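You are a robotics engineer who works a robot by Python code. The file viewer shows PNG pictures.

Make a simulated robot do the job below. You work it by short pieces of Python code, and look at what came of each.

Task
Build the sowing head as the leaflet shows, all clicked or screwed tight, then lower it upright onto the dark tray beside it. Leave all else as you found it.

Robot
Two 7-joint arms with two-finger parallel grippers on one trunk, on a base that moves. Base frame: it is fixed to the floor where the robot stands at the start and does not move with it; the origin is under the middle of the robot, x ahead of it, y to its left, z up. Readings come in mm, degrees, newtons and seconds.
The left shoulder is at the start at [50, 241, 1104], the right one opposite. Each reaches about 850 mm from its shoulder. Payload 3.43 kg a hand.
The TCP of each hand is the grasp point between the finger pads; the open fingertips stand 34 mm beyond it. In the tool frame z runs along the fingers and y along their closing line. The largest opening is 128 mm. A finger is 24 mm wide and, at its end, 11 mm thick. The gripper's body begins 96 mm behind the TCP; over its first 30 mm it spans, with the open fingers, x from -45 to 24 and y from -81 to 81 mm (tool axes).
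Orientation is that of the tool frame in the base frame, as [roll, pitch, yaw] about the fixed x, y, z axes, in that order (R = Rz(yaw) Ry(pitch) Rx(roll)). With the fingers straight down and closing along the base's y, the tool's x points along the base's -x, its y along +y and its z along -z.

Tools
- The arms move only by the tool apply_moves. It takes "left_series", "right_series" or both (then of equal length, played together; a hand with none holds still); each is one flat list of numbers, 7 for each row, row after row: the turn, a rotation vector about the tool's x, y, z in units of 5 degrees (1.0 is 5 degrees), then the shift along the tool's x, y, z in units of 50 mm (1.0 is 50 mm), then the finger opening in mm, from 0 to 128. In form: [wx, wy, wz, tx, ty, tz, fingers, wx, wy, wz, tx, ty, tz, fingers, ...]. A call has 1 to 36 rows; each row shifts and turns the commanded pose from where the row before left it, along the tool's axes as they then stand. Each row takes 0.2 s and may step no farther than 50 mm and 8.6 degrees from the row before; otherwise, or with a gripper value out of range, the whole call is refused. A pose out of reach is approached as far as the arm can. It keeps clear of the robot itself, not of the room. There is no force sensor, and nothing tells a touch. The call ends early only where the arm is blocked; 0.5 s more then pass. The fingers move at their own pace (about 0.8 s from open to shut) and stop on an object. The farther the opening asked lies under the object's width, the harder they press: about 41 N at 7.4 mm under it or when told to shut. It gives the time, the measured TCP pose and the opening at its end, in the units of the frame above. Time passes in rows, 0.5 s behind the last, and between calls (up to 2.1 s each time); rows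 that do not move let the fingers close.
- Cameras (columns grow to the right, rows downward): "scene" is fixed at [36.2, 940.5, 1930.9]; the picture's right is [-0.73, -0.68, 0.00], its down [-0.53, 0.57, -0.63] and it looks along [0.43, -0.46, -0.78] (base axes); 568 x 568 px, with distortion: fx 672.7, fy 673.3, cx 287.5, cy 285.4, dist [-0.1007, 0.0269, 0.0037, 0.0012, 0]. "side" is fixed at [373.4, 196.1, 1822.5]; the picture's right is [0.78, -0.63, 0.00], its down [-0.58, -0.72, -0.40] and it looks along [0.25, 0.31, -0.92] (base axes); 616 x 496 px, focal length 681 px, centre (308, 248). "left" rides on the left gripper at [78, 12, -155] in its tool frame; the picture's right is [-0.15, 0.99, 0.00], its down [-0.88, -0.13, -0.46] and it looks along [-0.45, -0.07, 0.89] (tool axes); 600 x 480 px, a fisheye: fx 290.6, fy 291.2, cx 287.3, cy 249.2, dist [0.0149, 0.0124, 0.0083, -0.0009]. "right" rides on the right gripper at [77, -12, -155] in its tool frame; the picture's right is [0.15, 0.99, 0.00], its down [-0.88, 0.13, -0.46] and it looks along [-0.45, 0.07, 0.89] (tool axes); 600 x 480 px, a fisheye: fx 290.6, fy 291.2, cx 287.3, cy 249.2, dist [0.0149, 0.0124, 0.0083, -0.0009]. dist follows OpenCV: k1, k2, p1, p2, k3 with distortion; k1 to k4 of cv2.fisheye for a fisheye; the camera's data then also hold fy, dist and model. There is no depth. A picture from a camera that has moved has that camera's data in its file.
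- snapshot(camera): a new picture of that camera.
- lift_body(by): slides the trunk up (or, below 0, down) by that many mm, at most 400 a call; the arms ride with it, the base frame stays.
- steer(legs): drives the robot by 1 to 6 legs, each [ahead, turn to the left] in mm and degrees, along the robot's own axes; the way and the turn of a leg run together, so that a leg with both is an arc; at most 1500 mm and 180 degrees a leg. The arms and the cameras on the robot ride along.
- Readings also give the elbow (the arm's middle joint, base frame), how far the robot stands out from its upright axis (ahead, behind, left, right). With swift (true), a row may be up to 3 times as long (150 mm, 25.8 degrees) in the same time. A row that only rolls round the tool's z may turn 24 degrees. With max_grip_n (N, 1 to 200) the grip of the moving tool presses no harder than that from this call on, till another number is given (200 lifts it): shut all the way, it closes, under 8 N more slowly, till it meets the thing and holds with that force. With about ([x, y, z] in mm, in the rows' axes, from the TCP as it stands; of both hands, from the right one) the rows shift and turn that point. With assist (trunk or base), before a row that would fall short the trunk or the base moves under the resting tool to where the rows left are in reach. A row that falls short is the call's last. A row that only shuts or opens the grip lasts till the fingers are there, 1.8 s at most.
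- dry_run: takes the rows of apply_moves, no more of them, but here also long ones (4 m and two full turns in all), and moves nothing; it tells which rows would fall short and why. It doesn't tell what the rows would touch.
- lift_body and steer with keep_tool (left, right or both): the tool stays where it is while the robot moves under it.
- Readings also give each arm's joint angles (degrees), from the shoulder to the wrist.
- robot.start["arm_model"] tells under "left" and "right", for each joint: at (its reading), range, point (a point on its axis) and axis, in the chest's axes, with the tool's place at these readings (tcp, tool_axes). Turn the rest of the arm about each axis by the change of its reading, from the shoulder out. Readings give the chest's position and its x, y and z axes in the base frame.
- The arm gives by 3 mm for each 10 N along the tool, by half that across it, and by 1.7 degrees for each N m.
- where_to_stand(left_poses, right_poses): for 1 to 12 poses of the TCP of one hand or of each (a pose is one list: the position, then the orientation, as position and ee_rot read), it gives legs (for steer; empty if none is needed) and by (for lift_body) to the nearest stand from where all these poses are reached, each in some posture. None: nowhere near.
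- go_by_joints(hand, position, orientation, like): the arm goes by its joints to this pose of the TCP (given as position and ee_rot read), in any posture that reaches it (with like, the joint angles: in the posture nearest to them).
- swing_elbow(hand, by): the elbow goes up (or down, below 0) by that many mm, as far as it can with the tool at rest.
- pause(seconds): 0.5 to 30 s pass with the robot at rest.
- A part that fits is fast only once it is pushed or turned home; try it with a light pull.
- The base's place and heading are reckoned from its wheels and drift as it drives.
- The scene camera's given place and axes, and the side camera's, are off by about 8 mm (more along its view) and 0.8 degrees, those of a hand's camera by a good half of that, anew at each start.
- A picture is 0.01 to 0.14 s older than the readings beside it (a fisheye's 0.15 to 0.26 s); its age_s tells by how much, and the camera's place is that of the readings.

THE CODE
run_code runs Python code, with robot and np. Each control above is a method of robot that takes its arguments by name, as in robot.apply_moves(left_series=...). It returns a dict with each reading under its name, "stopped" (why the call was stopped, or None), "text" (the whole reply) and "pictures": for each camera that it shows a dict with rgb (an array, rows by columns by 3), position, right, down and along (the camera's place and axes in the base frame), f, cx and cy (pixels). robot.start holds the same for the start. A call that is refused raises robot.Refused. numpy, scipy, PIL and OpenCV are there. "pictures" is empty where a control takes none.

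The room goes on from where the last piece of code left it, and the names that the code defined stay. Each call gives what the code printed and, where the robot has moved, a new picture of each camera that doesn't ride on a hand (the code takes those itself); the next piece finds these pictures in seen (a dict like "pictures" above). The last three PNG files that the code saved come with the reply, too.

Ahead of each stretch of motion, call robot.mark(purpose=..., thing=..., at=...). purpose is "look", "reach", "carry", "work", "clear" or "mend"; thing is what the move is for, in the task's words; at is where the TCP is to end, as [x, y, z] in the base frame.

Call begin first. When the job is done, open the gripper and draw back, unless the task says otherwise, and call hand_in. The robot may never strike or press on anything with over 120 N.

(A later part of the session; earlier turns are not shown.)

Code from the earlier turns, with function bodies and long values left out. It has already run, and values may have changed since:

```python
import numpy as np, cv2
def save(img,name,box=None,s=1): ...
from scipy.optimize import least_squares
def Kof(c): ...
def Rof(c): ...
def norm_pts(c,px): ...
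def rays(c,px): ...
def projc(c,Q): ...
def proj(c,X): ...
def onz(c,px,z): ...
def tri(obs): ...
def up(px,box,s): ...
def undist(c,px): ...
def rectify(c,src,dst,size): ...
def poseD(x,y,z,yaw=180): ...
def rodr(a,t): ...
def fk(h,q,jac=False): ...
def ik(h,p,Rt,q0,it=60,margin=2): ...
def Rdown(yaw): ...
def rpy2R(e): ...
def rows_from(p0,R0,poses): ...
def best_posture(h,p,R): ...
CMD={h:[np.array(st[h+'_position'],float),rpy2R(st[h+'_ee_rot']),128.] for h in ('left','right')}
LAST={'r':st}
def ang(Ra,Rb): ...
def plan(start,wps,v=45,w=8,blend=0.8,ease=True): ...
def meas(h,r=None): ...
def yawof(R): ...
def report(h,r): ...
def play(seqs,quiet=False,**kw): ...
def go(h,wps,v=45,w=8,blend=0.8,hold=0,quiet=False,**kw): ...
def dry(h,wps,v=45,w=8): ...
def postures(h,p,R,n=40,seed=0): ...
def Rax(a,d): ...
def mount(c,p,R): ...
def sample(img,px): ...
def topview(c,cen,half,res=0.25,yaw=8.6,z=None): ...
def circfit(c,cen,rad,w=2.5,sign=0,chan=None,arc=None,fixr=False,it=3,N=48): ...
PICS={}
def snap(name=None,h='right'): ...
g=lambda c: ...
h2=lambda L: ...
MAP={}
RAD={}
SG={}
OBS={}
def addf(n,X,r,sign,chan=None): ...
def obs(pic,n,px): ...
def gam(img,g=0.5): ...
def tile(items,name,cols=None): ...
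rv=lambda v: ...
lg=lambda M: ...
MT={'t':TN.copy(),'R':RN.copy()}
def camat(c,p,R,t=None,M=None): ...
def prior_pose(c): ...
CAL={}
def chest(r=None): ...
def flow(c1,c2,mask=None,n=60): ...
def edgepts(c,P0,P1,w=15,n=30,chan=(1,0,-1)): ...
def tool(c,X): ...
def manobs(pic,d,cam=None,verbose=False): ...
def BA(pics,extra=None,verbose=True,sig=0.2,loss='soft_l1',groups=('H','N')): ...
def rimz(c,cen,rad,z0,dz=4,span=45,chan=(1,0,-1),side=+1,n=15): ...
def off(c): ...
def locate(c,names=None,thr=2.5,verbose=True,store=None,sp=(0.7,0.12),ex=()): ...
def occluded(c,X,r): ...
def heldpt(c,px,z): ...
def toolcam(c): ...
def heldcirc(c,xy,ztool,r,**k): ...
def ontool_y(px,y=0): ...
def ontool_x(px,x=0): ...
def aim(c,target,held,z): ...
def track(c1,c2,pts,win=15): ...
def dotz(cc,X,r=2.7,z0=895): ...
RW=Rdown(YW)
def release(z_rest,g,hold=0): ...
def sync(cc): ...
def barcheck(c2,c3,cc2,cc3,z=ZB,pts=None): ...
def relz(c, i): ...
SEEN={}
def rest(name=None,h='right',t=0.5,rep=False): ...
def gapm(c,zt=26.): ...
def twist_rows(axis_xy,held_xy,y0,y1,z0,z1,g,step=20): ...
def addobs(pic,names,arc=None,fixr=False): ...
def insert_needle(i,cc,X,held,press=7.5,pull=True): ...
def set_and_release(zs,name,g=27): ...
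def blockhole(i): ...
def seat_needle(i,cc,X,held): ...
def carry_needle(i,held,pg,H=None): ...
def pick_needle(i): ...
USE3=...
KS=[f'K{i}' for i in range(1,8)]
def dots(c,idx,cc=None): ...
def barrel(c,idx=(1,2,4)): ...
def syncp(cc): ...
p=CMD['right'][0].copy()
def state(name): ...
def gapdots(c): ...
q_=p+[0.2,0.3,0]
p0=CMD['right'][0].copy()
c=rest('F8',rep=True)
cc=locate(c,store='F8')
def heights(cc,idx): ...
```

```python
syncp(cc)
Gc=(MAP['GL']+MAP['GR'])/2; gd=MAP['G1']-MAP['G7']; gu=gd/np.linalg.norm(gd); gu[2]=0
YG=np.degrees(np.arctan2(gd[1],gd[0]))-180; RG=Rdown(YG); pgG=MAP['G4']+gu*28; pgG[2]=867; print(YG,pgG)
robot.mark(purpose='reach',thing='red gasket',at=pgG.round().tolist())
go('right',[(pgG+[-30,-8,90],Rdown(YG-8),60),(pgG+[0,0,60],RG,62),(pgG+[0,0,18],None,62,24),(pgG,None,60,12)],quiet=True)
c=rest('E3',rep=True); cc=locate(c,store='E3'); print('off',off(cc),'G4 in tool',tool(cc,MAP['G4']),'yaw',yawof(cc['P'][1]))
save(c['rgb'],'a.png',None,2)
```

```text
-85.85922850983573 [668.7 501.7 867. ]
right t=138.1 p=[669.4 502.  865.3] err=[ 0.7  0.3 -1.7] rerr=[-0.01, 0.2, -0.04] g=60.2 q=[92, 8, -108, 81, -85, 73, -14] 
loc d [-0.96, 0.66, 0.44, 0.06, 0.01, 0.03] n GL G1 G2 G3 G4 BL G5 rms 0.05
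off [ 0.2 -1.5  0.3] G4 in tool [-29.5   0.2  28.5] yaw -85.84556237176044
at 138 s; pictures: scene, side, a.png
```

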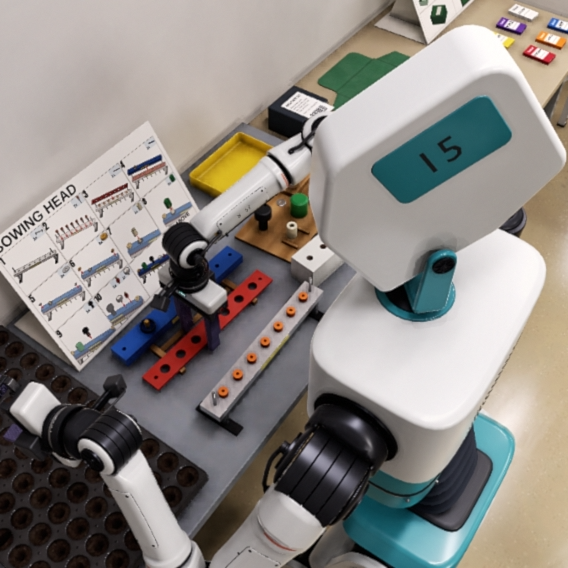

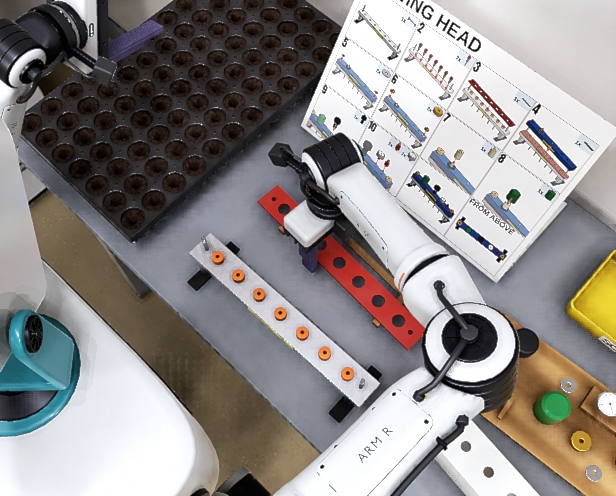

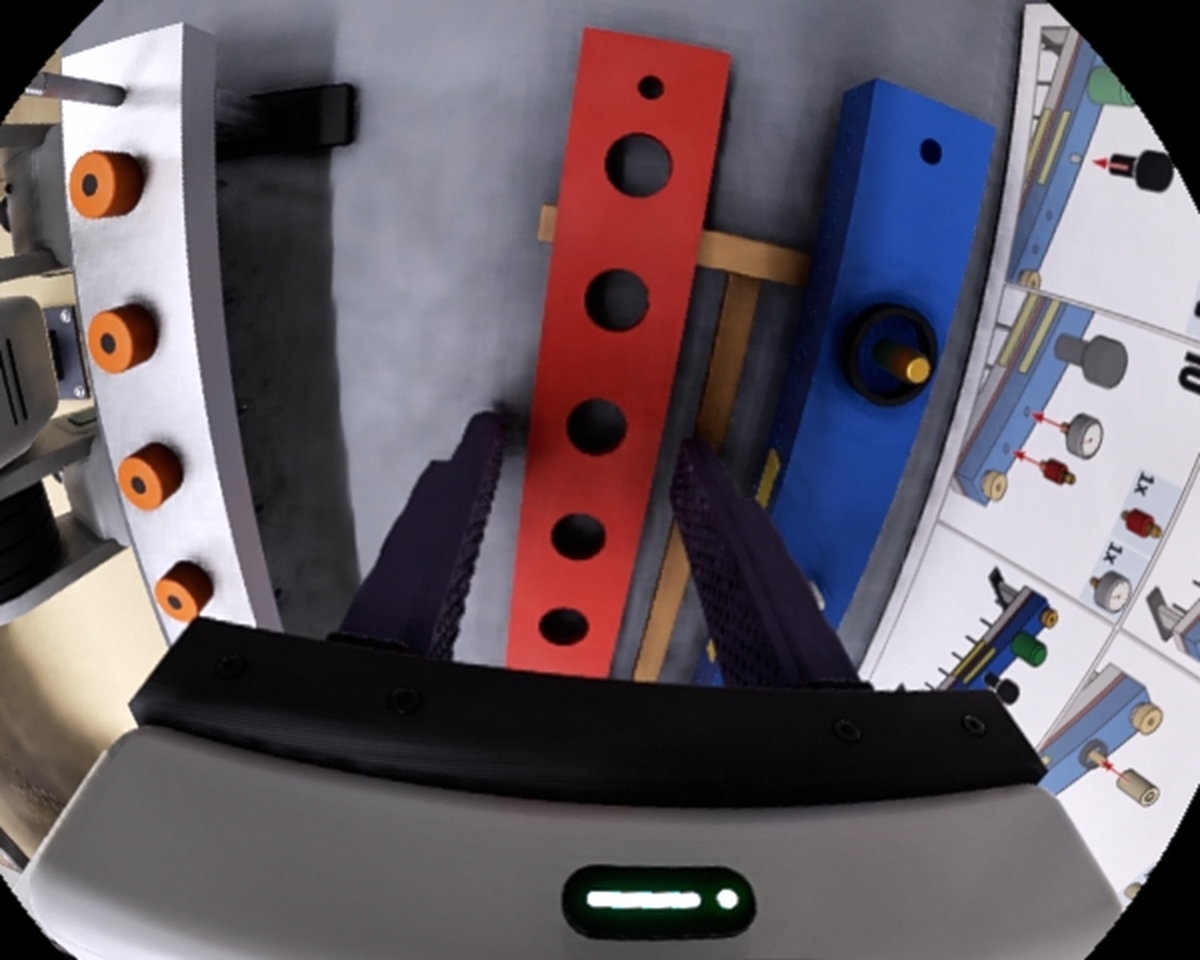

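```python
for k in [k for k in OBS if k[1][0]=='K']: del OBS[k]
for i in range(1,8): MAP[f'K{i}']=MAP[f'K{i}']*[1,1,0]+[-0.4,-0.3,894.05]
addobs('F8',KS); addobs('E3',['K1','K2','K3','K4'])
for base,k in (('D0','side'),):
    cf=dict(CAL[base]); cf['rgb']=np.mean([robot.snapshot(camera=k)['pictures'][k]['rgb'] for _ in range(6)],0)
    for i in range(1,8):
        X,r_,e=circfit(cf,MAP[f'K{i}'],2.75,w=2.5,sign=1,chan=[1,0,0]); obs(base,f'K{i}',proj(cf,X)[0])
def rigid(X,C):
    Q=np.array([X[k] for k in KS]); t=np.arange(7)-3.; m=Q.mean(0); d=(Q*t[:,None]).sum(0)/28
    G=np.array([X[f'G{i}'] for i in range(1,8)]); dg=(G*t[:,None]).sum(0)/28
    return np.r_[((Q-m-t[:,None]*d)[:,:2]/0.08).ravel(),(np.linalg.norm(d)-np.linalg.norm(dg))/0.01]
USE3+=['F8','E3']; sd=BA(USE3,extra=rigid,groups=('H','N','K','O','G'),verbose=False); print(np.round(MT['x'],2).tolist())
for n in KS+['GL','G1','G7','GR','BL','BR']: print(n,np.round(MAP[n],2).tolist())
def barpose():
    Q=np.array([MAP[k] for k in KS]); t=np.arange(7)-3.; d=(Q*t[:,None]).sum(0)/28
    return Q.mean(0),np.degrees(np.arctan2(d[1],d[0]))
BC,BY=barpose(); print(BC,BY)
syncp(locate(PICS['E3'],verbose=False)); p0=CMD['right'][0].copy(); RG=CMD['right'][1]
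play({'right':[(p0,RG,48),(p0,RG,0)]})
```

```text
F8 K1 [-0.2  0.1  0. ] 2.76 0.09
F8 K2 [-0.2 -0.1  0. ] 2.7 0.06
F8 K3 [-0.  -0.1  0. ] 2.75 0.12
F8 K4 [0.  0.1 0. ] 2.68 0.09
F8 K5 [-0. -0.  0.] 2.68 0.07
F8 K6 [-0.1 -0.4  0. ] 2.6 0.11
F8 K7 [ 0.2 -0.1  0. ] 2.4 0.16
E3 K1 [ 0.3 -0.2  0. ] 2.88 0.04
E3 K2 [ 0.4 -0.1  0. ] 2.84 0.04
E3 K3 [0.5 0.1 0. ] 2.78 0.05
E3 K4 [0.5 0.2 0. ] 2.76 0.05
[0.06, -4.16, 1.33, 0.03, -0.25, 0.54, 0.08, -0.1, 0.92]
K1 [521.43, 577.88, 894.01]
K2 [527.71, 535.83, 894.02]
K3 [534.01, 493.78, 894.02]
K4 [540.29, 451.79, 894.02]
K5 [546.58, 409.75, 894.02]
K6 [552.84, 367.69, 894.05]
K7 [559.18, 325.66, 894.03]
GL [659.82, 625.24, 839.35]
G1 [661.62, 600.91, 838.33]
G7 [679.97, 346.59, 838.34]
GR [681.61, 322.18, 838.6]
BL [742.24, 631.11, 857.69]
BR [764.33, 328.19, 857.15]
[540.3 451.8 894. ] -81.49205453748925
right t=139.6 p=[669.5 502.1 865.3] err=[ 1.  -1.  -1.3] rerr=[-0.02, 0.3, -0.04] g=43.3 q=[92, 8, -108, 81, -85, 73, -14]
at 140 s; pictures: scene, side
```

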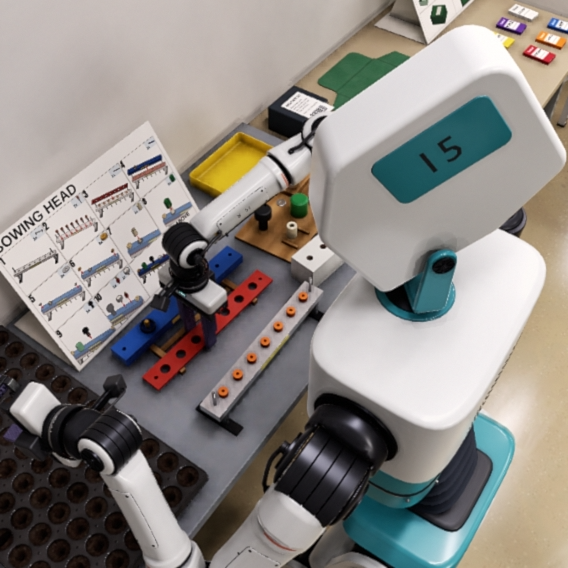

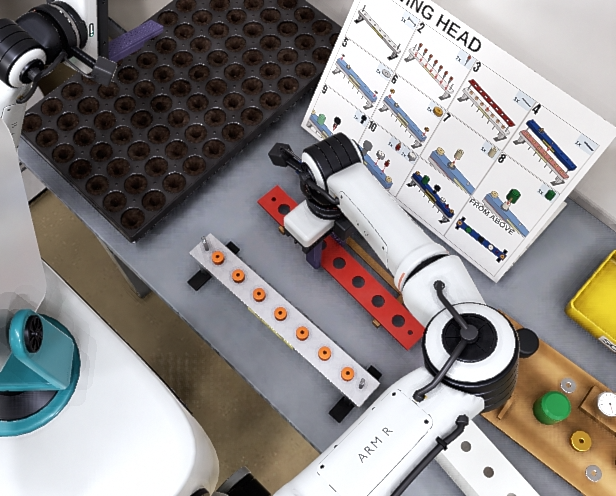

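```python
FEAT=[n for n in MAP if n[0] in 'BO']
cE=CAL['E3']; GT={n:tool(cE,MAP[n]) for n in ['GL','G1','G2','G3','G4','G5','G6','G7','GR']}
print({k:np.round(v,1).tolist() for k,v in GT.items()})
RB=Rdown(BY); T=BC-RB@GT['G4']; T[2]=962
robot.mark(purpose='carry',thing='red gasket',at=[round(T[0]),round(T[1]),914])
go('right',[(p0+[0,0,15],None,0,15),(p0+[-12,-3,85],None,0,40),(T+[25,4,6],RB,0,40),(T,None,0,15)],quiet=True)
c=rest('G1',rep=True); cc=locate(c); save(c['rgb'],'a.png',None,2)
def heldplate(c,T0,names,w=2.5):
    """pose of a held plate from its holes: dx,dy,dz,yaw,pitch (tool frame)"""
    tc=toolcam(c); F=np.array([-1,1,-1.]); got={}
    for n in names:
        X,r_,e=circfit(tc,T0[n]*F,RAD[n],w=w,sign=SG[n][0],chan=SG[n][1]); got[n]=proj(tc,X)[0]; print(n,np.round(X*F-T0[n],2).tolist(),round(r_,2),round(e,2))
    def tr(a,Q): return np.array(Q)@(Rax('z',a[3])@Rax('y',a[4])).T+a[:3]
    f=lambda a:np.r_[(proj(tc,tr(a,[T0[n] for n in names])*F)-np.array([got[n] for n in names])).ravel()/0.15,a[2]/0.7,a[4]/0.7]
    s=least_squares(f,np.zeros(5),loss='soft_l1'); print('plate',np.round(s.x,2).tolist(),'rms',np.round(np.sqrt((s.fun[:-2]**2).mean())*.15,2))
    return {n:tr(s.x,[T0[n]])[0] for n in T0}
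GH=heldplate(c,GT,['GL','G1','G2','G3','G4','G5'])
```

```text
{'GL': [122.5, 0.3, 27.3], 'G1': [98.1, 0.3, 28.3], 'G2': [55.6, 0.3, 28.3], 'G3': [13.1, 0.2, 28.3], 'G4': [-29.4, 0.2, 28.4], 'G5': [-71.9, 0.3, 28.3], 'G6': [-114.4, 0.2, 28.4], 'G7': [-156.9, 0.2, 28.4], 'GR': [-181.4, 0.1, 28.2]}
right t=142.1 p=[538.3 478.8 963.3] err=[ 2.6 -2.   1.3] rerr=[-0.14, 0.28, -0.21] g=43.3 q=[105, 14, -101, 112, -78, 78, 6] 
loc d [-0.01, -0.42, -0.12, -0.03, 0.01, -0.04] n BL rms 0.02
GL [-0.07, -0.38, 0.0] 3.63 0.04
G1 [-0.06, -0.38, 0.0] 9.97 0.06
G2 [0.0, -0.33, 0.0] 10.0 0.08
G3 [-0.07, -0.42, 0.0] 10.02 0.07
G4 [-0.01, -0.38, 0.0] 9.92 0.1
G5 [0.09, -0.48, 0.0] 9.78 0.13
plate [-0.07, -0.4, 0.09, 0.02, 0.03] rms 0.05
at 142 s; pictures: scene, side, a.png
```

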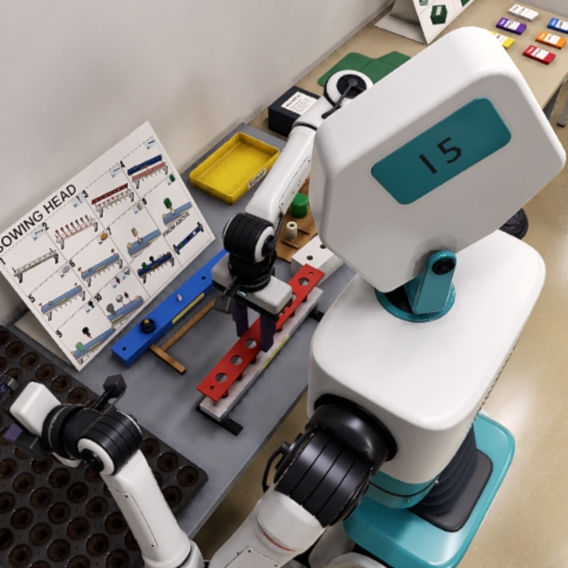

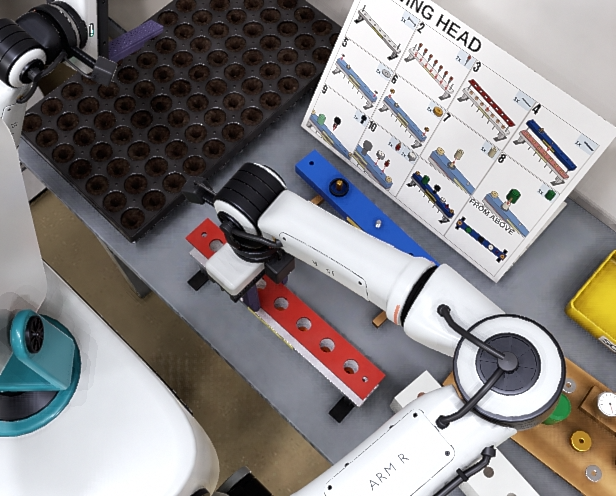

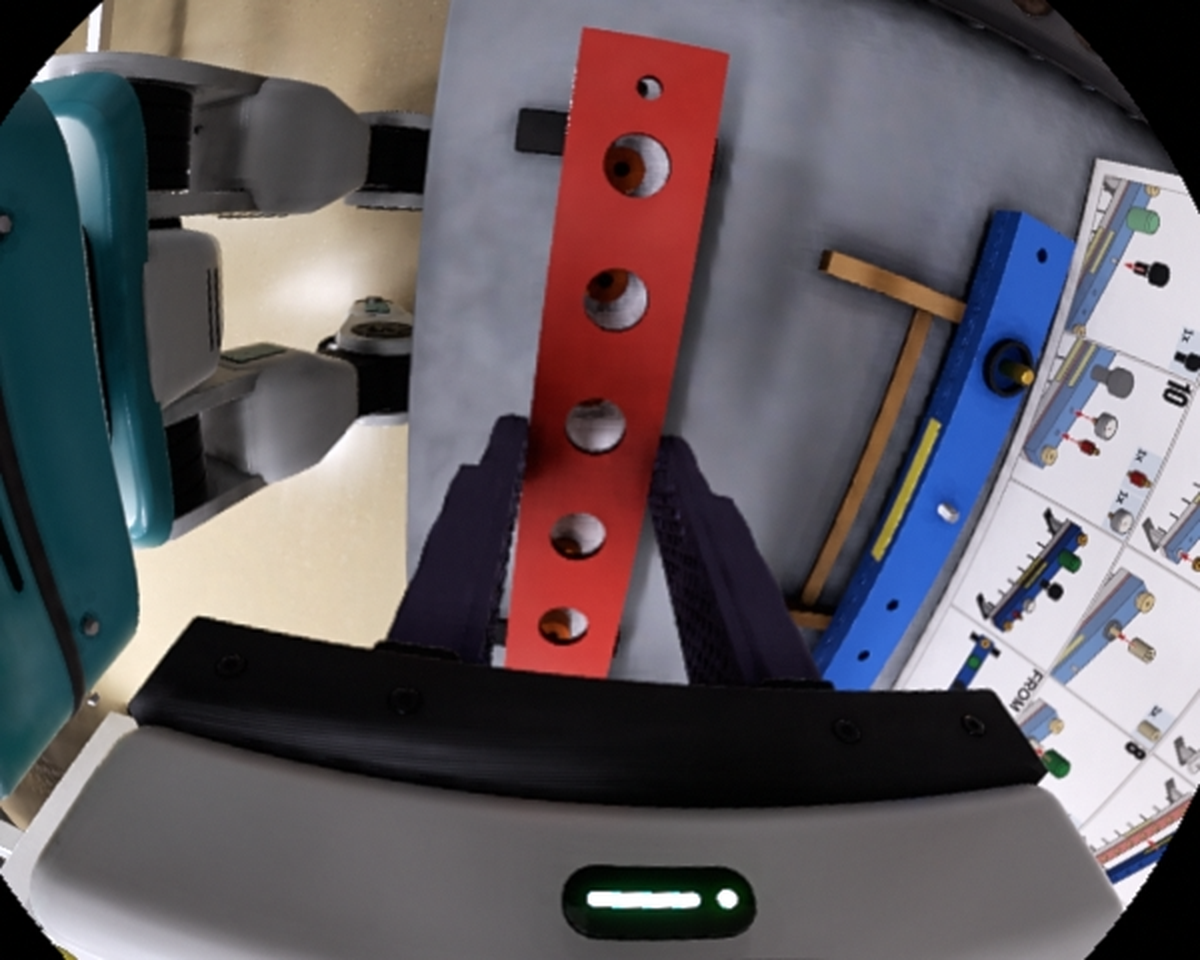

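```python
def locate2(c,names,sp=(0.8,0.12),verbose=True,w=2.3,start=None,extra=None):
    p0,R0_=prior_pose(c); p,R=start or (p0.copy(),R0_.copy())
    for it in range(3):
        cc=camat(c,p,R); got={}; q={}
        for n in names:
            try: X,r,e=circfit(cc,MAP[n],RAD[n],w=min(w,RAD[n]*0.85),sign=SG[n][0],chan=SG[n][1])
            except Exception: continue
            q[n]=(round(r-RAD[n],2),round(e,2))
            if e<0.3 and abs(r-RAD[n])<0.8: got[n]=proj(cc,X)[0]
        P3=[MAP[n] for n in got]; P2=list(got.values())
        if extra is not None: P3=P3+list(extra[0]); P2=P2+list(extra[1])
        def f(d):
            e=proj(camat(c,p0+d[:3],rv(d[3:])@R0_),P3)-np.array(P2)
            return np.r_[e.ravel()/0.2,d[:3]/sp[0],d[3:]/sp[1]]
        s=least_squares(f,np.r_[p-p0,lg(R@R0_.T)],loss='soft_l1'); p=p0+s.x[:3]; R=rv(s.x[3:])@R0_
    if verbose:
        res=(s.fun[:-6]*.2).reshape(-1,2)
        print('loc2 d',np.round(s.x,2).tolist(),{n:np.round(res[i],1).tolist() for i,n in enumerate(got)},'rejected',[n for n in names if n not in got],'extra rms',np.round(res[len(got):].std(),2) if extra is not None else '')
    cc=camat(c,p,R); cc['got']=got; return cc
cc=locate2(c,['K1','K2','K5','K6','BL','B1','B2'])
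ub=np.array([-np.cos(np.radians(BY)),-np.sin(np.radians(BY)),0]); nb=np.array([ub[1],-ub[0],0])   # ub: to the left, nb: away from robot
def studs(): return BC*[1,1,0]+ub*152+[0,0,924],BC*[1,1,0]-ub*152+[0,0,924]
def misfit(cc,HL,HR):
    p,R=cc['P']; out=[]
    for h_,s_ in zip((HL,HR),studs()):
        d=p+R@h_-s_; out.append([d@ub,d@nb,d[2]])
    return np.array(out)
print(np.round(misfit(cc,GH['GL'],GH['GR']),2).tolist(), studs())
Ds=robot.snapshot(camera='side')['pictures']['side']
cf=dict(CAL['D0']); cf['rgb']=Ds['rgb']; p_,R_=cc['P']
for n in ('G4','G5','G6','G7','GR'):
    W=p_+R_@GH[n]; X,r_,e=circfit(cf,W,RAD[n]+.2,w=2.5,sign=1,chan=[1,-.5,-.5]); print(n,'side sees',np.round([(X-W)@ub,(X-W)@nb],2).tolist(),round(r_,2),round(e,2))
```

```text
loc2 d [0.28, -0.54, -0.23, -0.02, 0.03, 0.01] {'K1': [-0.2, -0.3], 'K2': [0.0, 0.2], 'K5': [0.6, -0.0], 'BL': [-0.0, 0.1], 'B1': [-0.1, 0.0]} rejected ['K6', 'B2'] extra rms 
[[-2.44, 2.28, 11.91], [-2.28, 0.71, 11.52]] (array([517.8, 602.1, 924. ]), array([562.8, 301.4, 924. ]))
G4 side sees [0.1, -0.39] 9.6 0.2
G5 side sees [0.17, -0.4] 9.82 0.15
G6 side sees [0.06, -0.36] 9.73 0.17
G7 side sees [0.21, -0.29] 9.73 0.17
GR side sees [-0.18, -0.31] 3.28 0.13
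at 142 s; pictures: none, as the robot has not moved
```

```python
def correct(cc,m,dz,level=False):
    """new commanded pose that removes misfit m (rows: left,right; along,across,z)"""
    p,R=cc['P']; dyaw=np.degrees((m[0,1]-m[1,1])/304.)      # left end too far out -> turn counter-clockwise
    mid=BC+ub*m[:,0].mean()+nb*m[:,1].mean(); Rz=Rax('z',dyaw)
    pn=Rz@(p-mid)+BC; pn[2]=p[2]+dz
    return CMD[cc['hand']][0]+(pn-p),Rz@CMD[cc['hand']][1]
m=misfit(cc,GH['GL'],GH['GR']); m[:,1]-=[0.1,0.2]
pn,Rn=correct(cc,m,-7); print(pn-CMD['right'][0],yawof(Rn))
go('right',[(pn,Rn,0,5)],quiet=True)
c=rest('G2',rep=True); cc=locate2(c,['K1','K2','K5','K6','BL','B1','B2'],start=(cc['P'][0]+[-1.8,2.1,-7],Rax('z',.3)@cc['P'][1]))
m=misfit(cc,GH['GL'],GH['GR']); print(np.round(m,2).tolist())
def sidecheck(cc,H,names,chan,dr=0.2):
    cf=dict(CAL['D0']); cf['rgb']=np.mean([robot.snapshot(camera='side')['pictures']['side']['rgb'] for _ in range(4)],0); p_,R_=cc['P']
    for n in names:
        W=p_+R_@H[n]; X,r_,e=circfit(cf,W,RAD[n]+dr,w=2.5,sign=1,chan=chan); print(n,'side sees',np.round([(X-W)@ub,(X-W)@nb],2).tolist(),round(r_,2),round(e,2))
    return cf
cf=sidecheck(cc,GH,('G5','G6','G7','GR'),[1,-.5,-.5])
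tile([(c['rgb'],(290,15,360,105),9),(cf['rgb'].astype(np.uint8),(335,350,395,410),12)],'a.png')
```

```text
[-1.8  2.1 -7. ] -81.17749059151167
right t=143.5 p=[535.8 481.6 956.6] err=[ 1.9 -1.4  1.6] rerr=[-0.03, 0.2, -0.02] g=43.3 q=[104, 13, -101, 112, -80, 78, 6] 
loc2 d [-0.56, -0.57, 0.52, -0.07, 0.14, -0.01] {'K1': [-0.0, 0.1], 'K2': [0.2, -0.1], 'K5': [-0.1, -0.0], 'K6': [-1.8, 2.2], 'BL': [-0.0, 0.1], 'B1': [0.0, -0.1], 'B2': [0.2, -0.4]} rejected [] extra rms 
[[0.02, -1.21, 5.52], [0.18, -0.31, 5.07]]
G5 side sees [-0.28, -0.13] 9.58 0.19
G6 side sees [-0.28, -0.18] 9.7 0.15
G7 side sees [-0.13, 0.02] 9.58 0.13
GR side sees [-0.04, 0.15] 3.25 0.18
at 144 s; pictures: scene, side, a.png
```

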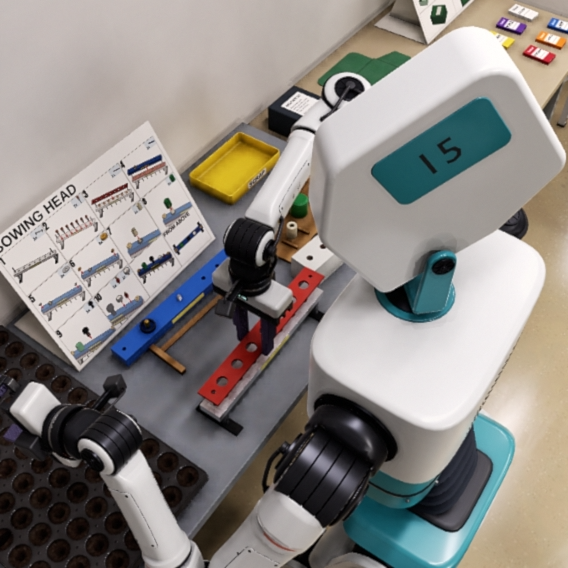

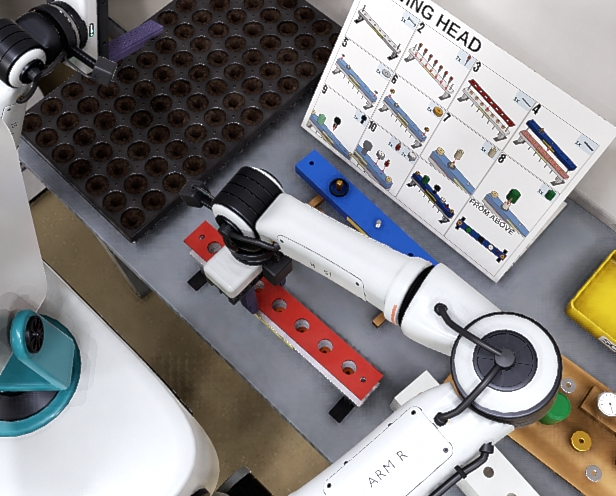

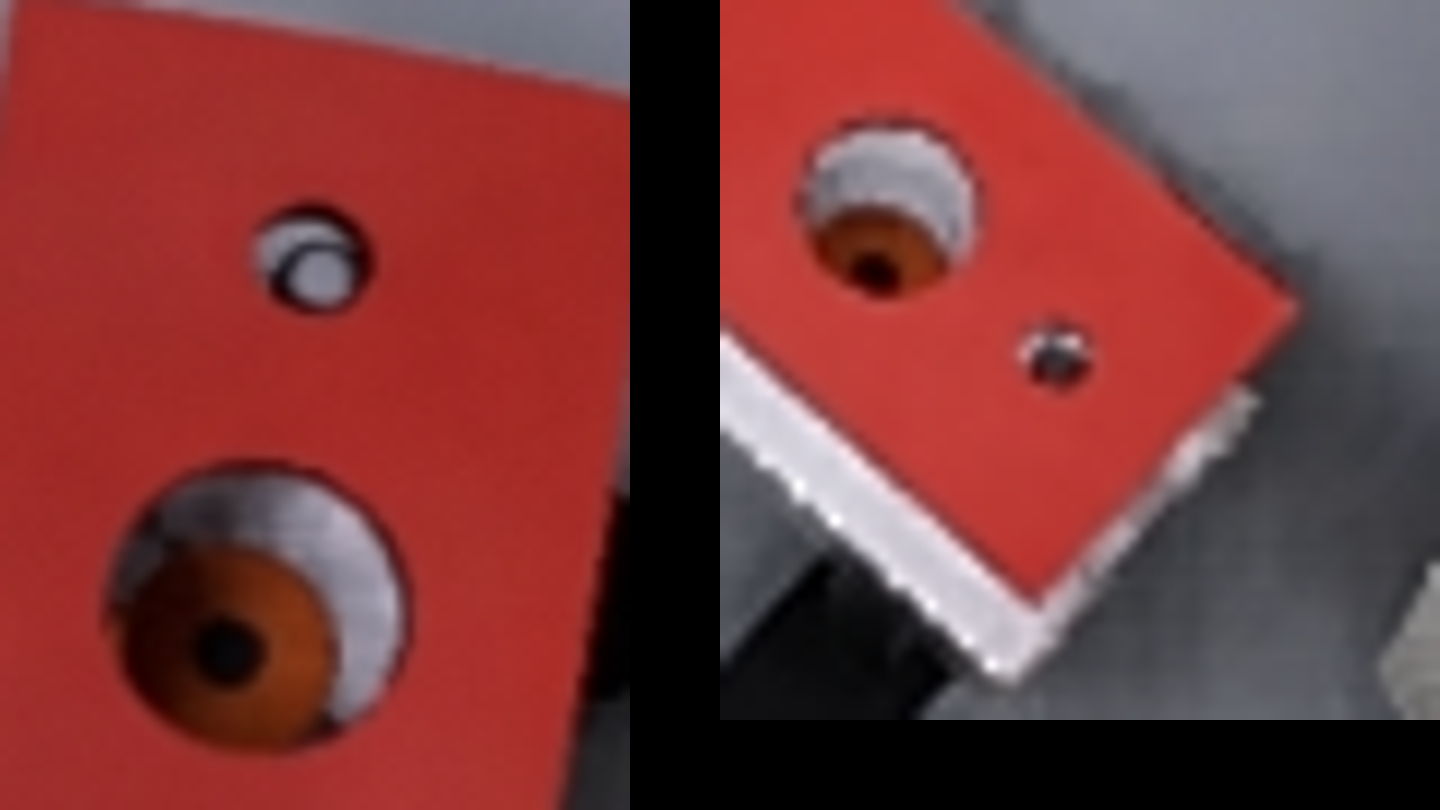

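```python
def trim(cc,m,dz,names,HL,HR,name,gain=0.85,**k):
    pn,Rn=correct(cc,m*gain,dz); dp=pn-CMD['right'][0]; dR=Rn@CMD['right'][1].T
    go('right',[(pn,Rn,0,5)],quiet=True)
    c=rest(name); c2=locate2(c,names,start=(cc['P'][0]+dp,dR@cc['P'][1]),**k)
    m=misfit(c2,HL,HR); print(name,'misfit',np.round(m,2).tolist()); return c,c2,m
NM=['K1','K2','K5','BL','B1','B2']
c,cc,m=trim(cc,m,-1.2,NM,GH['GL'],GH['GR'],'G3')
cf=sidecheck(cc,GH,('G6','G7','GR'),[1,-.5,-.5])
tile([(c['rgb'],(290,15,360,105),9),(cf['rgb'].astype(np.uint8),(335,350,395,410),12)],'a.png')
```

```text
loc2 d [-0.27, 0.42, 0.12, -0.04, -0.06, 0.02] {'K1': [-0.0, -0.0], 'K2': [-0.0, -0.1], 'BL': [-0.1, 0.2], 'B1': [0.0, 0.1], 'B2': [0.3, -0.2]} rejected ['K5'] extra rms 
G3 misfit [[0.82, 0.5, 3.24], [0.97, 0.95, 3.0]]
G6 side sees [0.02, -0.13] 9.78 0.2
G7 side sees [0.14, -0.01] 9.74 0.14
GR side sees [0.13, 0.25] 3.29 0.22
at 145 s; pictures: scene, side, a.png
```

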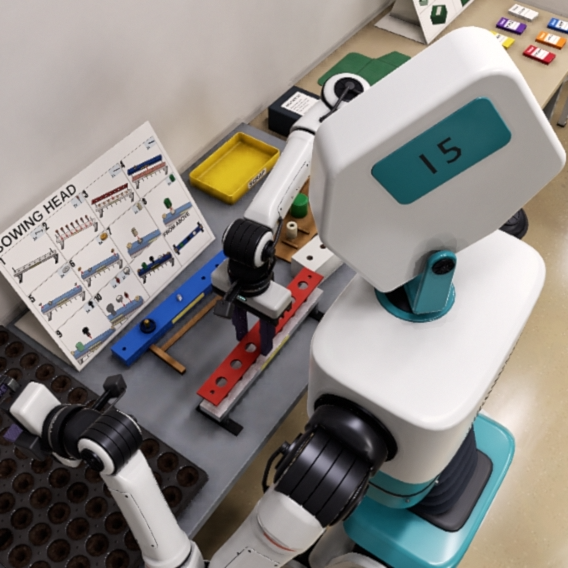

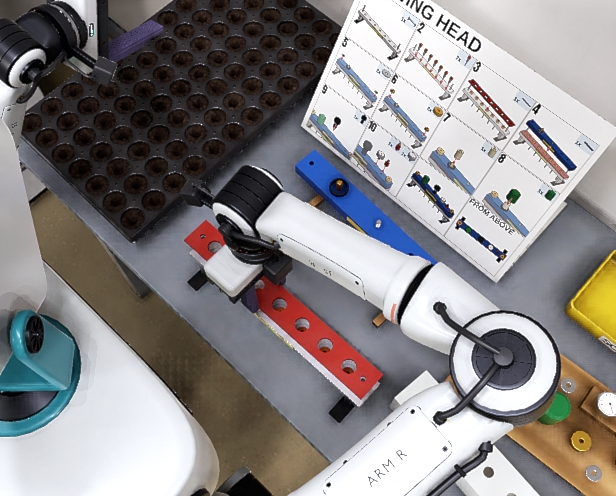

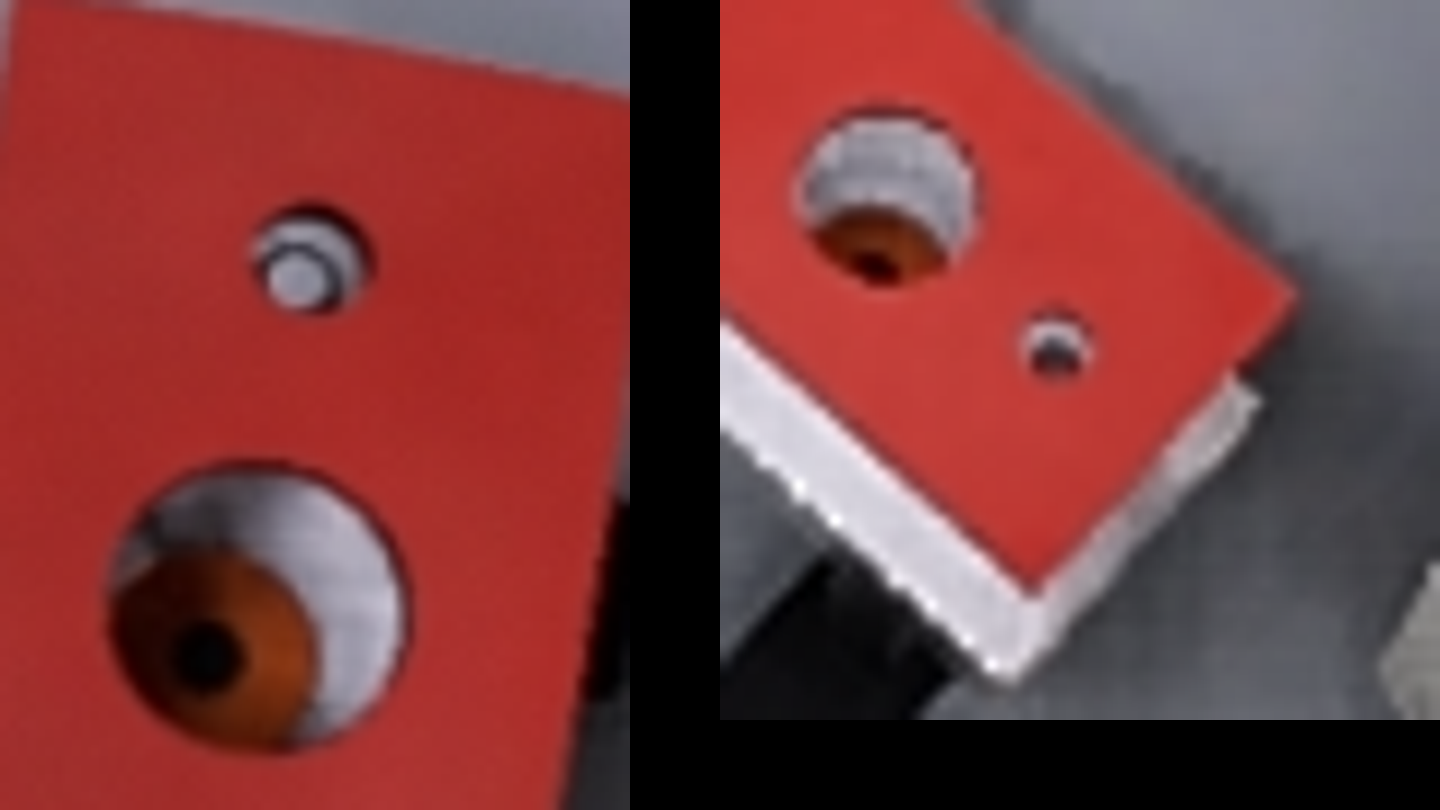

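```python
for k in ('G1','G2','G3'):
    c_=locate2(PICS[k],NM,verbose=False); print(k,np.round(c_['P'][0]-c_['cmd'][0],2).tolist(),np.round(lg(c_['P'][1]@c_['cmd'][1].T),2).tolist(), 'read',np.round(c_['tcp'][0]-c_['P'][0],1).tolist())
for k in ('V3','V4','V5','V6','V7','E1','E2','F8','E3','P3','P4','P5','P6','P7'):
    c_=CAL[k]; print(k,np.round(c_['P'][0]-c_['cmd'][0],2).tolist(),np.round(lg(c_['P'][1]@c_['cmd'][1].T),2).tolist(),'read',np.round(c_['tcp'][0]-c_['P'][0],1).tolist())
print(LAST['r']['text'])
```

```text
G1 [2.49, -1.88, 1.46] [-0.17, 0.27, -0.24] read [0.1, -0.2, -0.2]
G2 [1.68, -1.95, 1.66] [-0.16, 0.29, -0.05] read [0.2, 0.6, -0.1]
G3 [2.13, -0.93, 1.06] [-0.19, 0.2, -0.03] read [0.3, -1.0, -0.5]
V3 [-0.39, -0.56, 0.56] [-0.08, 0.31, -0.23] read [-0.1, -0.3, -0.4]
V4 [-0.63, -1.09, 0.82] [0.12, 0.19, -0.06] read [0.6, -0.5, -0.0]
V5 [-0.72, 1.53, 1.95] [0.02, 0.01, 0.04] read [-0.4, -0.5, -0.4]
V6 [0.44, 1.33, 0.04] [0.06, 0.05, -0.24] read [0.3, -0.1, 0.3]
V7 [0.41, 1.56, 0.85] [0.07, -0.02, -0.13] read [-0.9, -0.3, 0.3]
E1 [0.99, 0.69, 0.85] [-0.06, 0.11, -0.1] read [-1.0, -0.1, -0.4]
E2 [2.5, 1.31, 1.34] [-0.14, 0.16, 0.01] read [0.0, -0.5, 0.5]
F8 [-0.3, -1.92, 0.26] [0.14, 0.04, 0.07] read [-0.0, -0.5, -0.6]
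E3 [-0.17, 1.39, -0.33] [-0.05, 0.24, 0.0] read [0.9, -1.1, -1.4]
P3 [1.26, 0.43, -0.9] [-0.01, 0.29, 0.35] read [-0.9, -0.1, -0.1]
P4 [0.89, 1.22, 0.75] [-0.34, 0.03, 0.07] read [0.4, -0.6, 0.1]
P5 [1.51, 1.8, -0.94] [0.09, -0.13, 0.07] read [0.2, -0.9, 0.4]
P6 [-0.88, 2.68, 0.14] [0.0, 0.04, -0.26] read [-0.1, 0.2, 0.3]
P7 [-1.22, 1.19, -0.2] [0.12, -0.0, -0.21] read [-0.8, 0.4, 0.3]
clock: 144.7
left_position: [649.1, 888.2, 1089.7]
left_ee_rot: [-112.1, 0.0, -71.6]
left_gripper_width: 128.2
left_joint angles: [13.9, 28.4, 16.8, 137.4, -159.1, 87.0, -75.2]
left_elbow: [286.2, 841.3, 923.1]
right_position: [537.1, 481.1, 954.4]
right_ee_rot: [-179.7, 0.1, 98.5]
right_gripper_width: 43.3
right_joint angles: [104.4, 12.7, -101.4, 112.0, -79.6, 77.5, 6.3]
right_elbow: [596.5, 195.2, 1250.4]
trunk travel left (down, up): [-354.0, 47.0]
robot x, y, heading: [209.4, 426.6, 8.4]
stands out: [561.0, 280.0, 459.0, 348.0]
chest position: [207.4, 430.8, 1179.8]
chest axes: [[0.9898, 0.1425, 0.0], [-0.1425, 0.9898, 0.0], [0.0, 0.0, 1.0]]
at 145 s; pictures: none, as the robot has not moved
```

```python
pn,Rn=correct(cc,m*0.75,0); dp=pn-CMD['right'][0]+[0,0,-6]; dR=Rn@CMD['right'][1].T
play({'right':[(pn,Rn,0),(pn+[0,0,-2],Rn,0),(pn+[0,0,-4],Rn,0),(pn+[0,0,-6],Rn,0)]},quiet=True)
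c=rest('G4',rep=True); cc=locate2(c,NM,start=(cc['P'][0]+dp,dR@cc['P'][1]))
GH2=heldplate(c,GH,['G1','G2','G3','G4','G5'])
print(np.round(misfit(cc,GH2['GL'],GH2['GR']),2).tolist())
cf=sidecheck(cc,GH,('G6','G7'),[1,-.5,-.5])
tile([(c['rgb'],(290,15,360,105),9),(cf['rgb'].astype(np.uint8),(335,350,395,410),12)],'a.png')
```

```text
right t=146.5 p=[534.7 480.6 950.2] err=[ 0.5 -1.6  2.4] rerr=[0.08, 0.11, -0.01] g=43.3 q=[104, 13, -102, 113, -80, 76, 7] 
loc2 d [-0.15, -0.6, -0.14, -0.05, -0.02, -0.0] {'K1': [-0.1, -0.0], 'K2': [-0.0, -0.0], 'BL': [-0.0, 0.2], 'B1': [0.0, -0.0], 'B2': [0.1, -0.0]} rejected ['K5'] extra rms 
G1 [0.03, -0.03, 0.0] 10.02 0.05
G2 [0.1, -0.02, 0.0] 10.03 0.07
G3 [0.04, -0.04, 0.0] 10.02 0.1
G4 [0.01, -0.03, 0.0] 9.91 0.16
G5 [0.02, -0.09, 0.0] 9.78 0.15
plate [0.09, -0.04, -0.0, 0.02, -0.06] rms 0.03
[[-0.16, -1.17, -1.49], [-0.0, -1.13, -2.43]]
G6 side sees [0.13, -0.11] 9.82 0.23
G7 side sees [-0.04, -0.17] 9.94 0.21
at 146 s; pictures: scene, side, a.png
```

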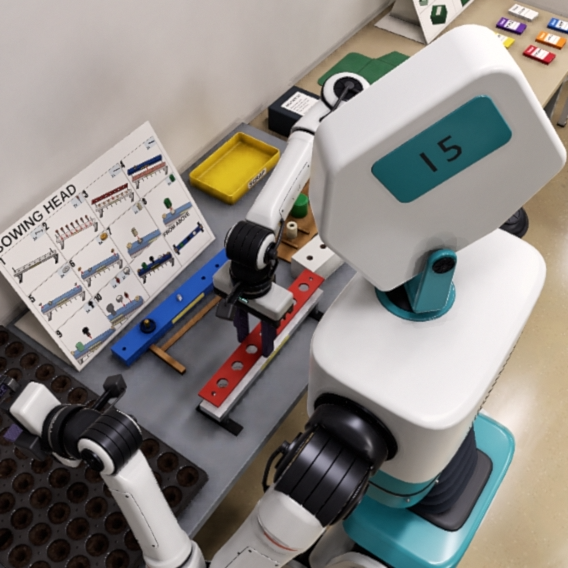

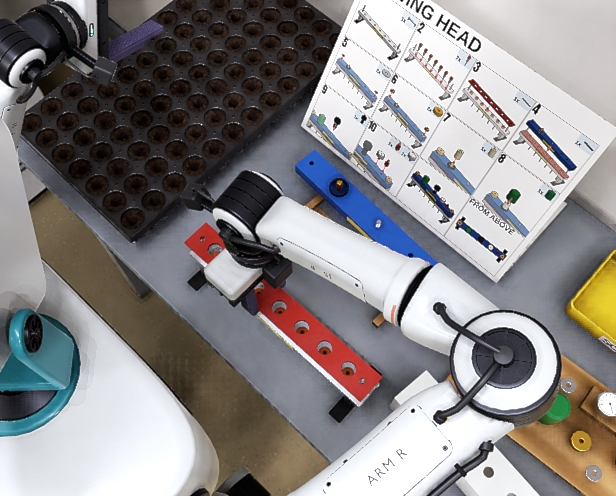

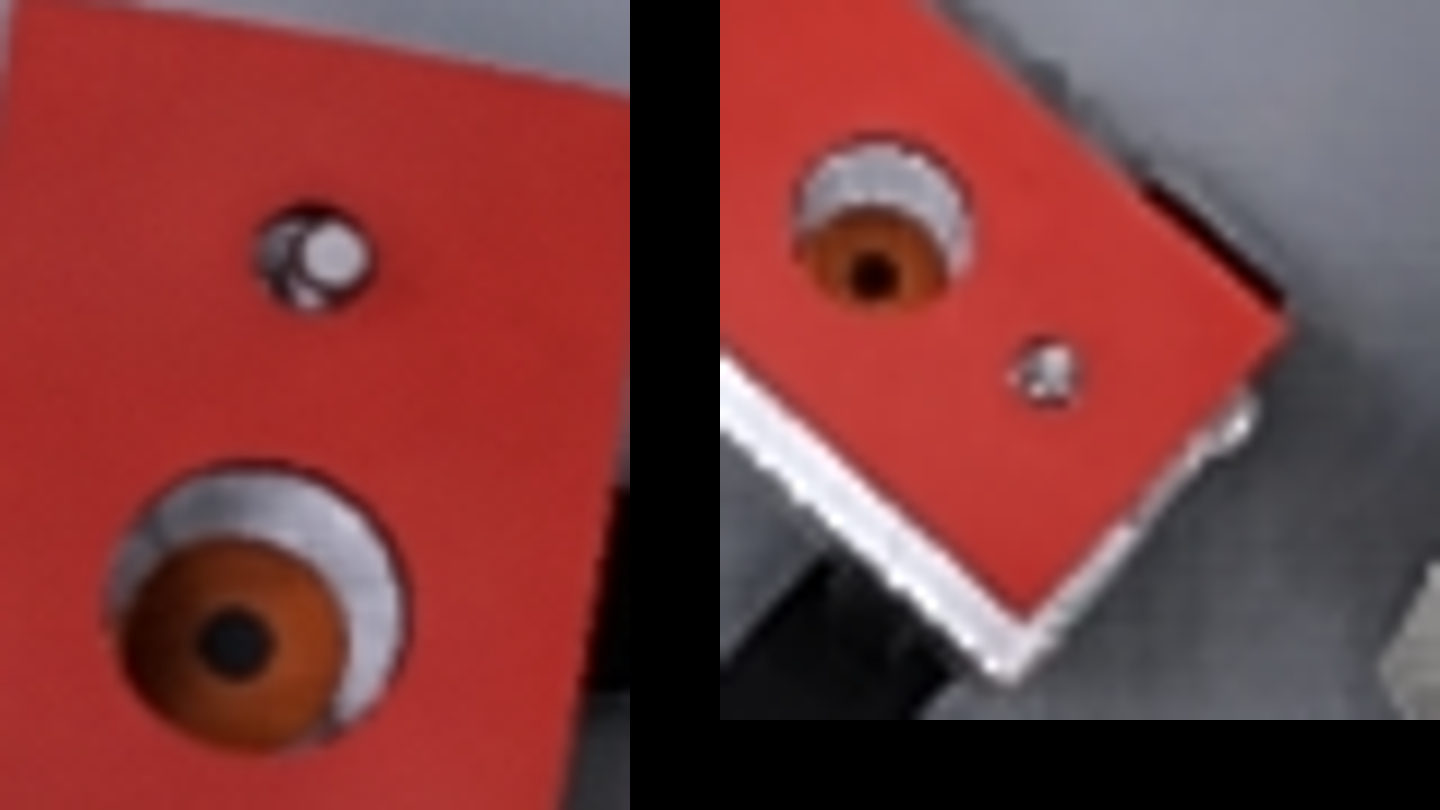

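```python
syncp(cc); p0=CMD['right'][0].copy(); R_=CMD['right'][1]
pn=p0+nb*0.9
go('right',[([pn[0],pn[1],935],None,0,12),([pn[0],pn[1],916.5],None,0,9)],quiet=True)
c=rest('G5',rep=True); cc=locate2(c,['K1','K2','K3','K4','K5','BL','B1'])
GH2=heldplate(c,GH,['G1','G2','G3','G4','G5']); print(cc['P'][0],np.round(misfit(cc,GH2['GL'],GH2['GR']),2).tolist())
save(c['rgb'],'a.png',None,2)
```

```text
right t=148.1 p=[538.  480.8 916.6] err=[ 2.  -0.   0.1] rerr=[-0.03, 0.2, -0.12] g=43.3 q=[101, 12, -106, 112, -85, 74, 8] 
loc2 d [-0.17, -0.06, -0.48, -0.03, -0.02, 0.08] {'K1': [-0.1, -0.1], 'K2': [-0.1, -0.0], 'K3': [0.1, 0.0], 'K4': [-0.0, -0.0], 'K5': [0.2, -0.0], 'BL': [-0.0, 0.3], 'B1': [0.1, -0.1]} rejected [] extra rms 
G1 [0.8, -0.41, 0.0] 10.95 0.13
G2 [0.18, -0.6, 0.0] 11.09 0.13
G3 [-1.23, -1.24, 0.0] 11.95 0.31
G4 [-1.41, -0.26, 0.0] 11.21 0.19
G5 [-0.74, -0.27, 0.0] 10.59 0.25
plate [-0.52, -0.65, -3.08, -0.19, 1.43] rms 0.51
[537.1 480.4 916. ] [[-0.7, -0.16, -29.19], [-0.42, 0.72, -37.83]]
at 148 s; pictures: scene, side, a.png
```

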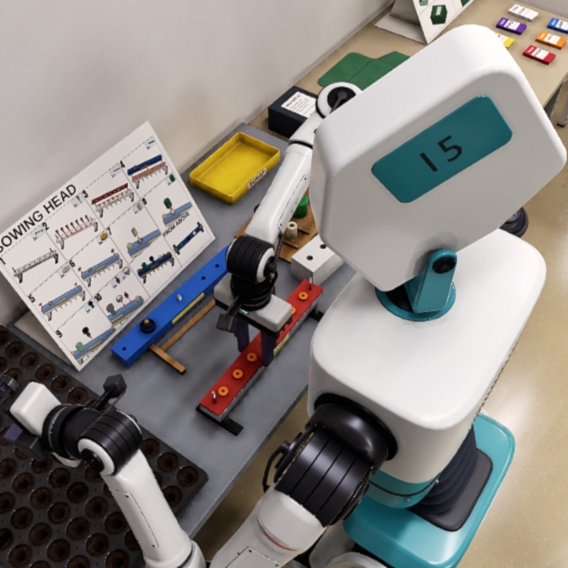

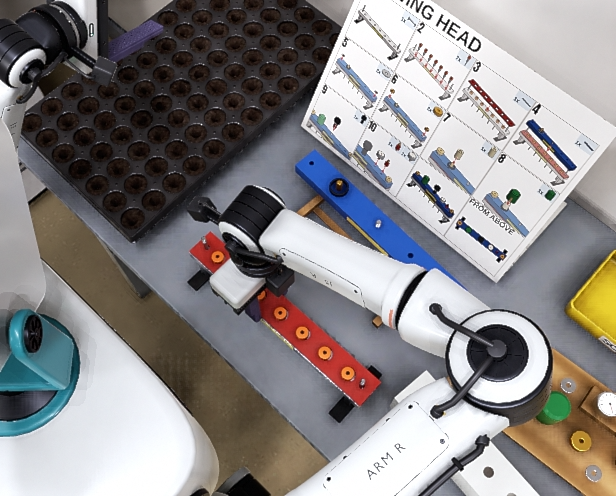

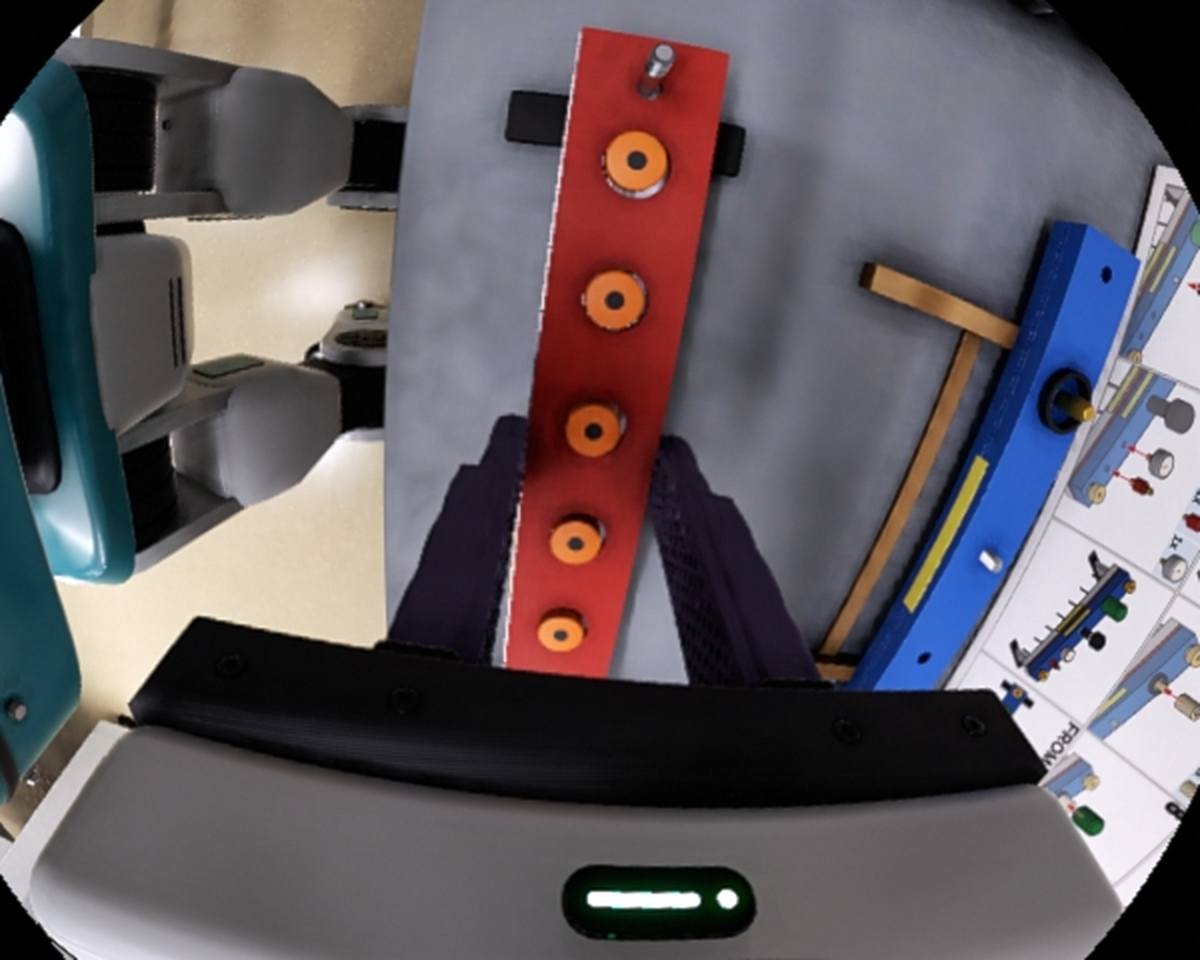

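```python
for k in ('G1','G2','G3','G4'): CAL[k]=locate2(PICS[k],NM,verbose=False)
CAL['G5']=cc
print('leaflet BL',tri([(CAL['G1'],h2((1096,159))),(CAL['E2'],h2((965,27))),(CAL['S0'],up((398,1306),(0,110),5)),(CAL['D0'],up((45,508),(290,0),4))]))
print('leaflet BR',tri([(CAL['E1'],h2((951,539))),(CAL['F8'],h2((1038,466))),(CAL['S0'],up((1078,643),(0,110),5)),(CAL['D0'],up((828,1130),(290,0),4))]))
print('leaflet grid TR',tri([(CAL['S0'],up((762,130),(0,110),5)),(CAL['D0'],up((1238,582),(290,0),4))]))
Mc=(MAP['BL']+MAP['BR'])/2; md=MAP['BL']-MAP['BR']; mu=md/np.linalg.norm(md); mu[2]=0; YM=np.degrees(np.arctan2(md[1],md[0]))-180; print(Mc,np.linalg.norm(md),YM)
print('manifold near-left corner top/bottom',tri([(CAL['E2'],h2((818,100))),(CAL['E3'],h2((877,78))),(CAL['G5'],h2((1086,224)))]),tri([(CAL['E2'],h2((797,110))),(CAL['E3'],h2((845,92))),(CAL['G5'],h2((1057,222)))]))
print('spigot top',tri([(CAL['E2'],h2((854,344))),(CAL['E3'],h2((917,368))),(CAL['F8'],h2((893,70))),(CAL['E1'],h2((1070,98)))]))
print('centre stud top',tri([(CAL['F8'],h2((938,246))),(CAL['E1'],h2((1017,252))),(CAL['G1'],h2((952,516)))]))
```

```text
leaflet BL (array([786. , 713.8, 826. ]), array([0.7, 0.5, 0.4, 1. ]))
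leaflet BR (array([843.3, 299.3, 826.8]), array([1.4, 0.9, 1.5, 1.3]))
leaflet grid TR (array([ 975.9,  325.7, 1058. ]), array([0.1, 0.1]))
[753.3 479.7 857.4] 303.7278304502351 -85.82977184810753
manifold near-left corner top/bottom (array([720.2, 645.7, 855.6]), array([0.4, 0.5, 0.1])) (array([719.3, 644.6, 837.1]), array([0.1, 0.2, 0.1]))
spigot top (array([748.5, 567.6, 875.4]), array([0.5, 0.1, 0.4, 0.1]))
centre stud top (array([754.5, 479.5, 866.4]), array([0.6, 0.5, 0.2]))
at 148 s; pictures: none, as the robot has not moved
```

```python
syncp(cc); p0=CMD['right'][0].copy(); R_=CMD['right'][1]
robot.mark(purpose='clear',thing='red gasket',at=[540,481,950])
play({'right':[(p0,R_,58)]},quiet=True)
c=snap('G6'); print('gasket moved in picture',track(PICS['G5'],c,[(292,15),(363,27),(318,80),(307,150)]).tolist())
RM=Rdown(YM); pgM=Mc+mu*15; pgM[2]=873.5
robot.mark(purpose='reach',thing='blue manifold',at=pgM.round().tolist())
go('right',[(p0+[0,0,25],None,62,30),(p0+[25,2,42],None,62),(pgM+[-30,0,68],RM,62),(pgM+[0,0,48],None,62),(pgM+[0,0,18],None,62,20),(pgM,None,60,11)],quiet=True)
c=rest('M0',rep=True); save(c['rgb'],'a.png',None,2)
```

```text
gasket moved in picture [[0.48, -0.58], [0.94, -0.33], [0.75, -0.32], [0.57, 0.6]]
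right t=152.2 p=[750.3 493.1 871.5] err=[-1.9 -1.5 -2. ] rerr=[0.01, -0.1, -0.27] g=60.4 q=[90, 4, -106, 60, -82, 76, -31]
at 152 s; pictures: scene, side, a.png
```

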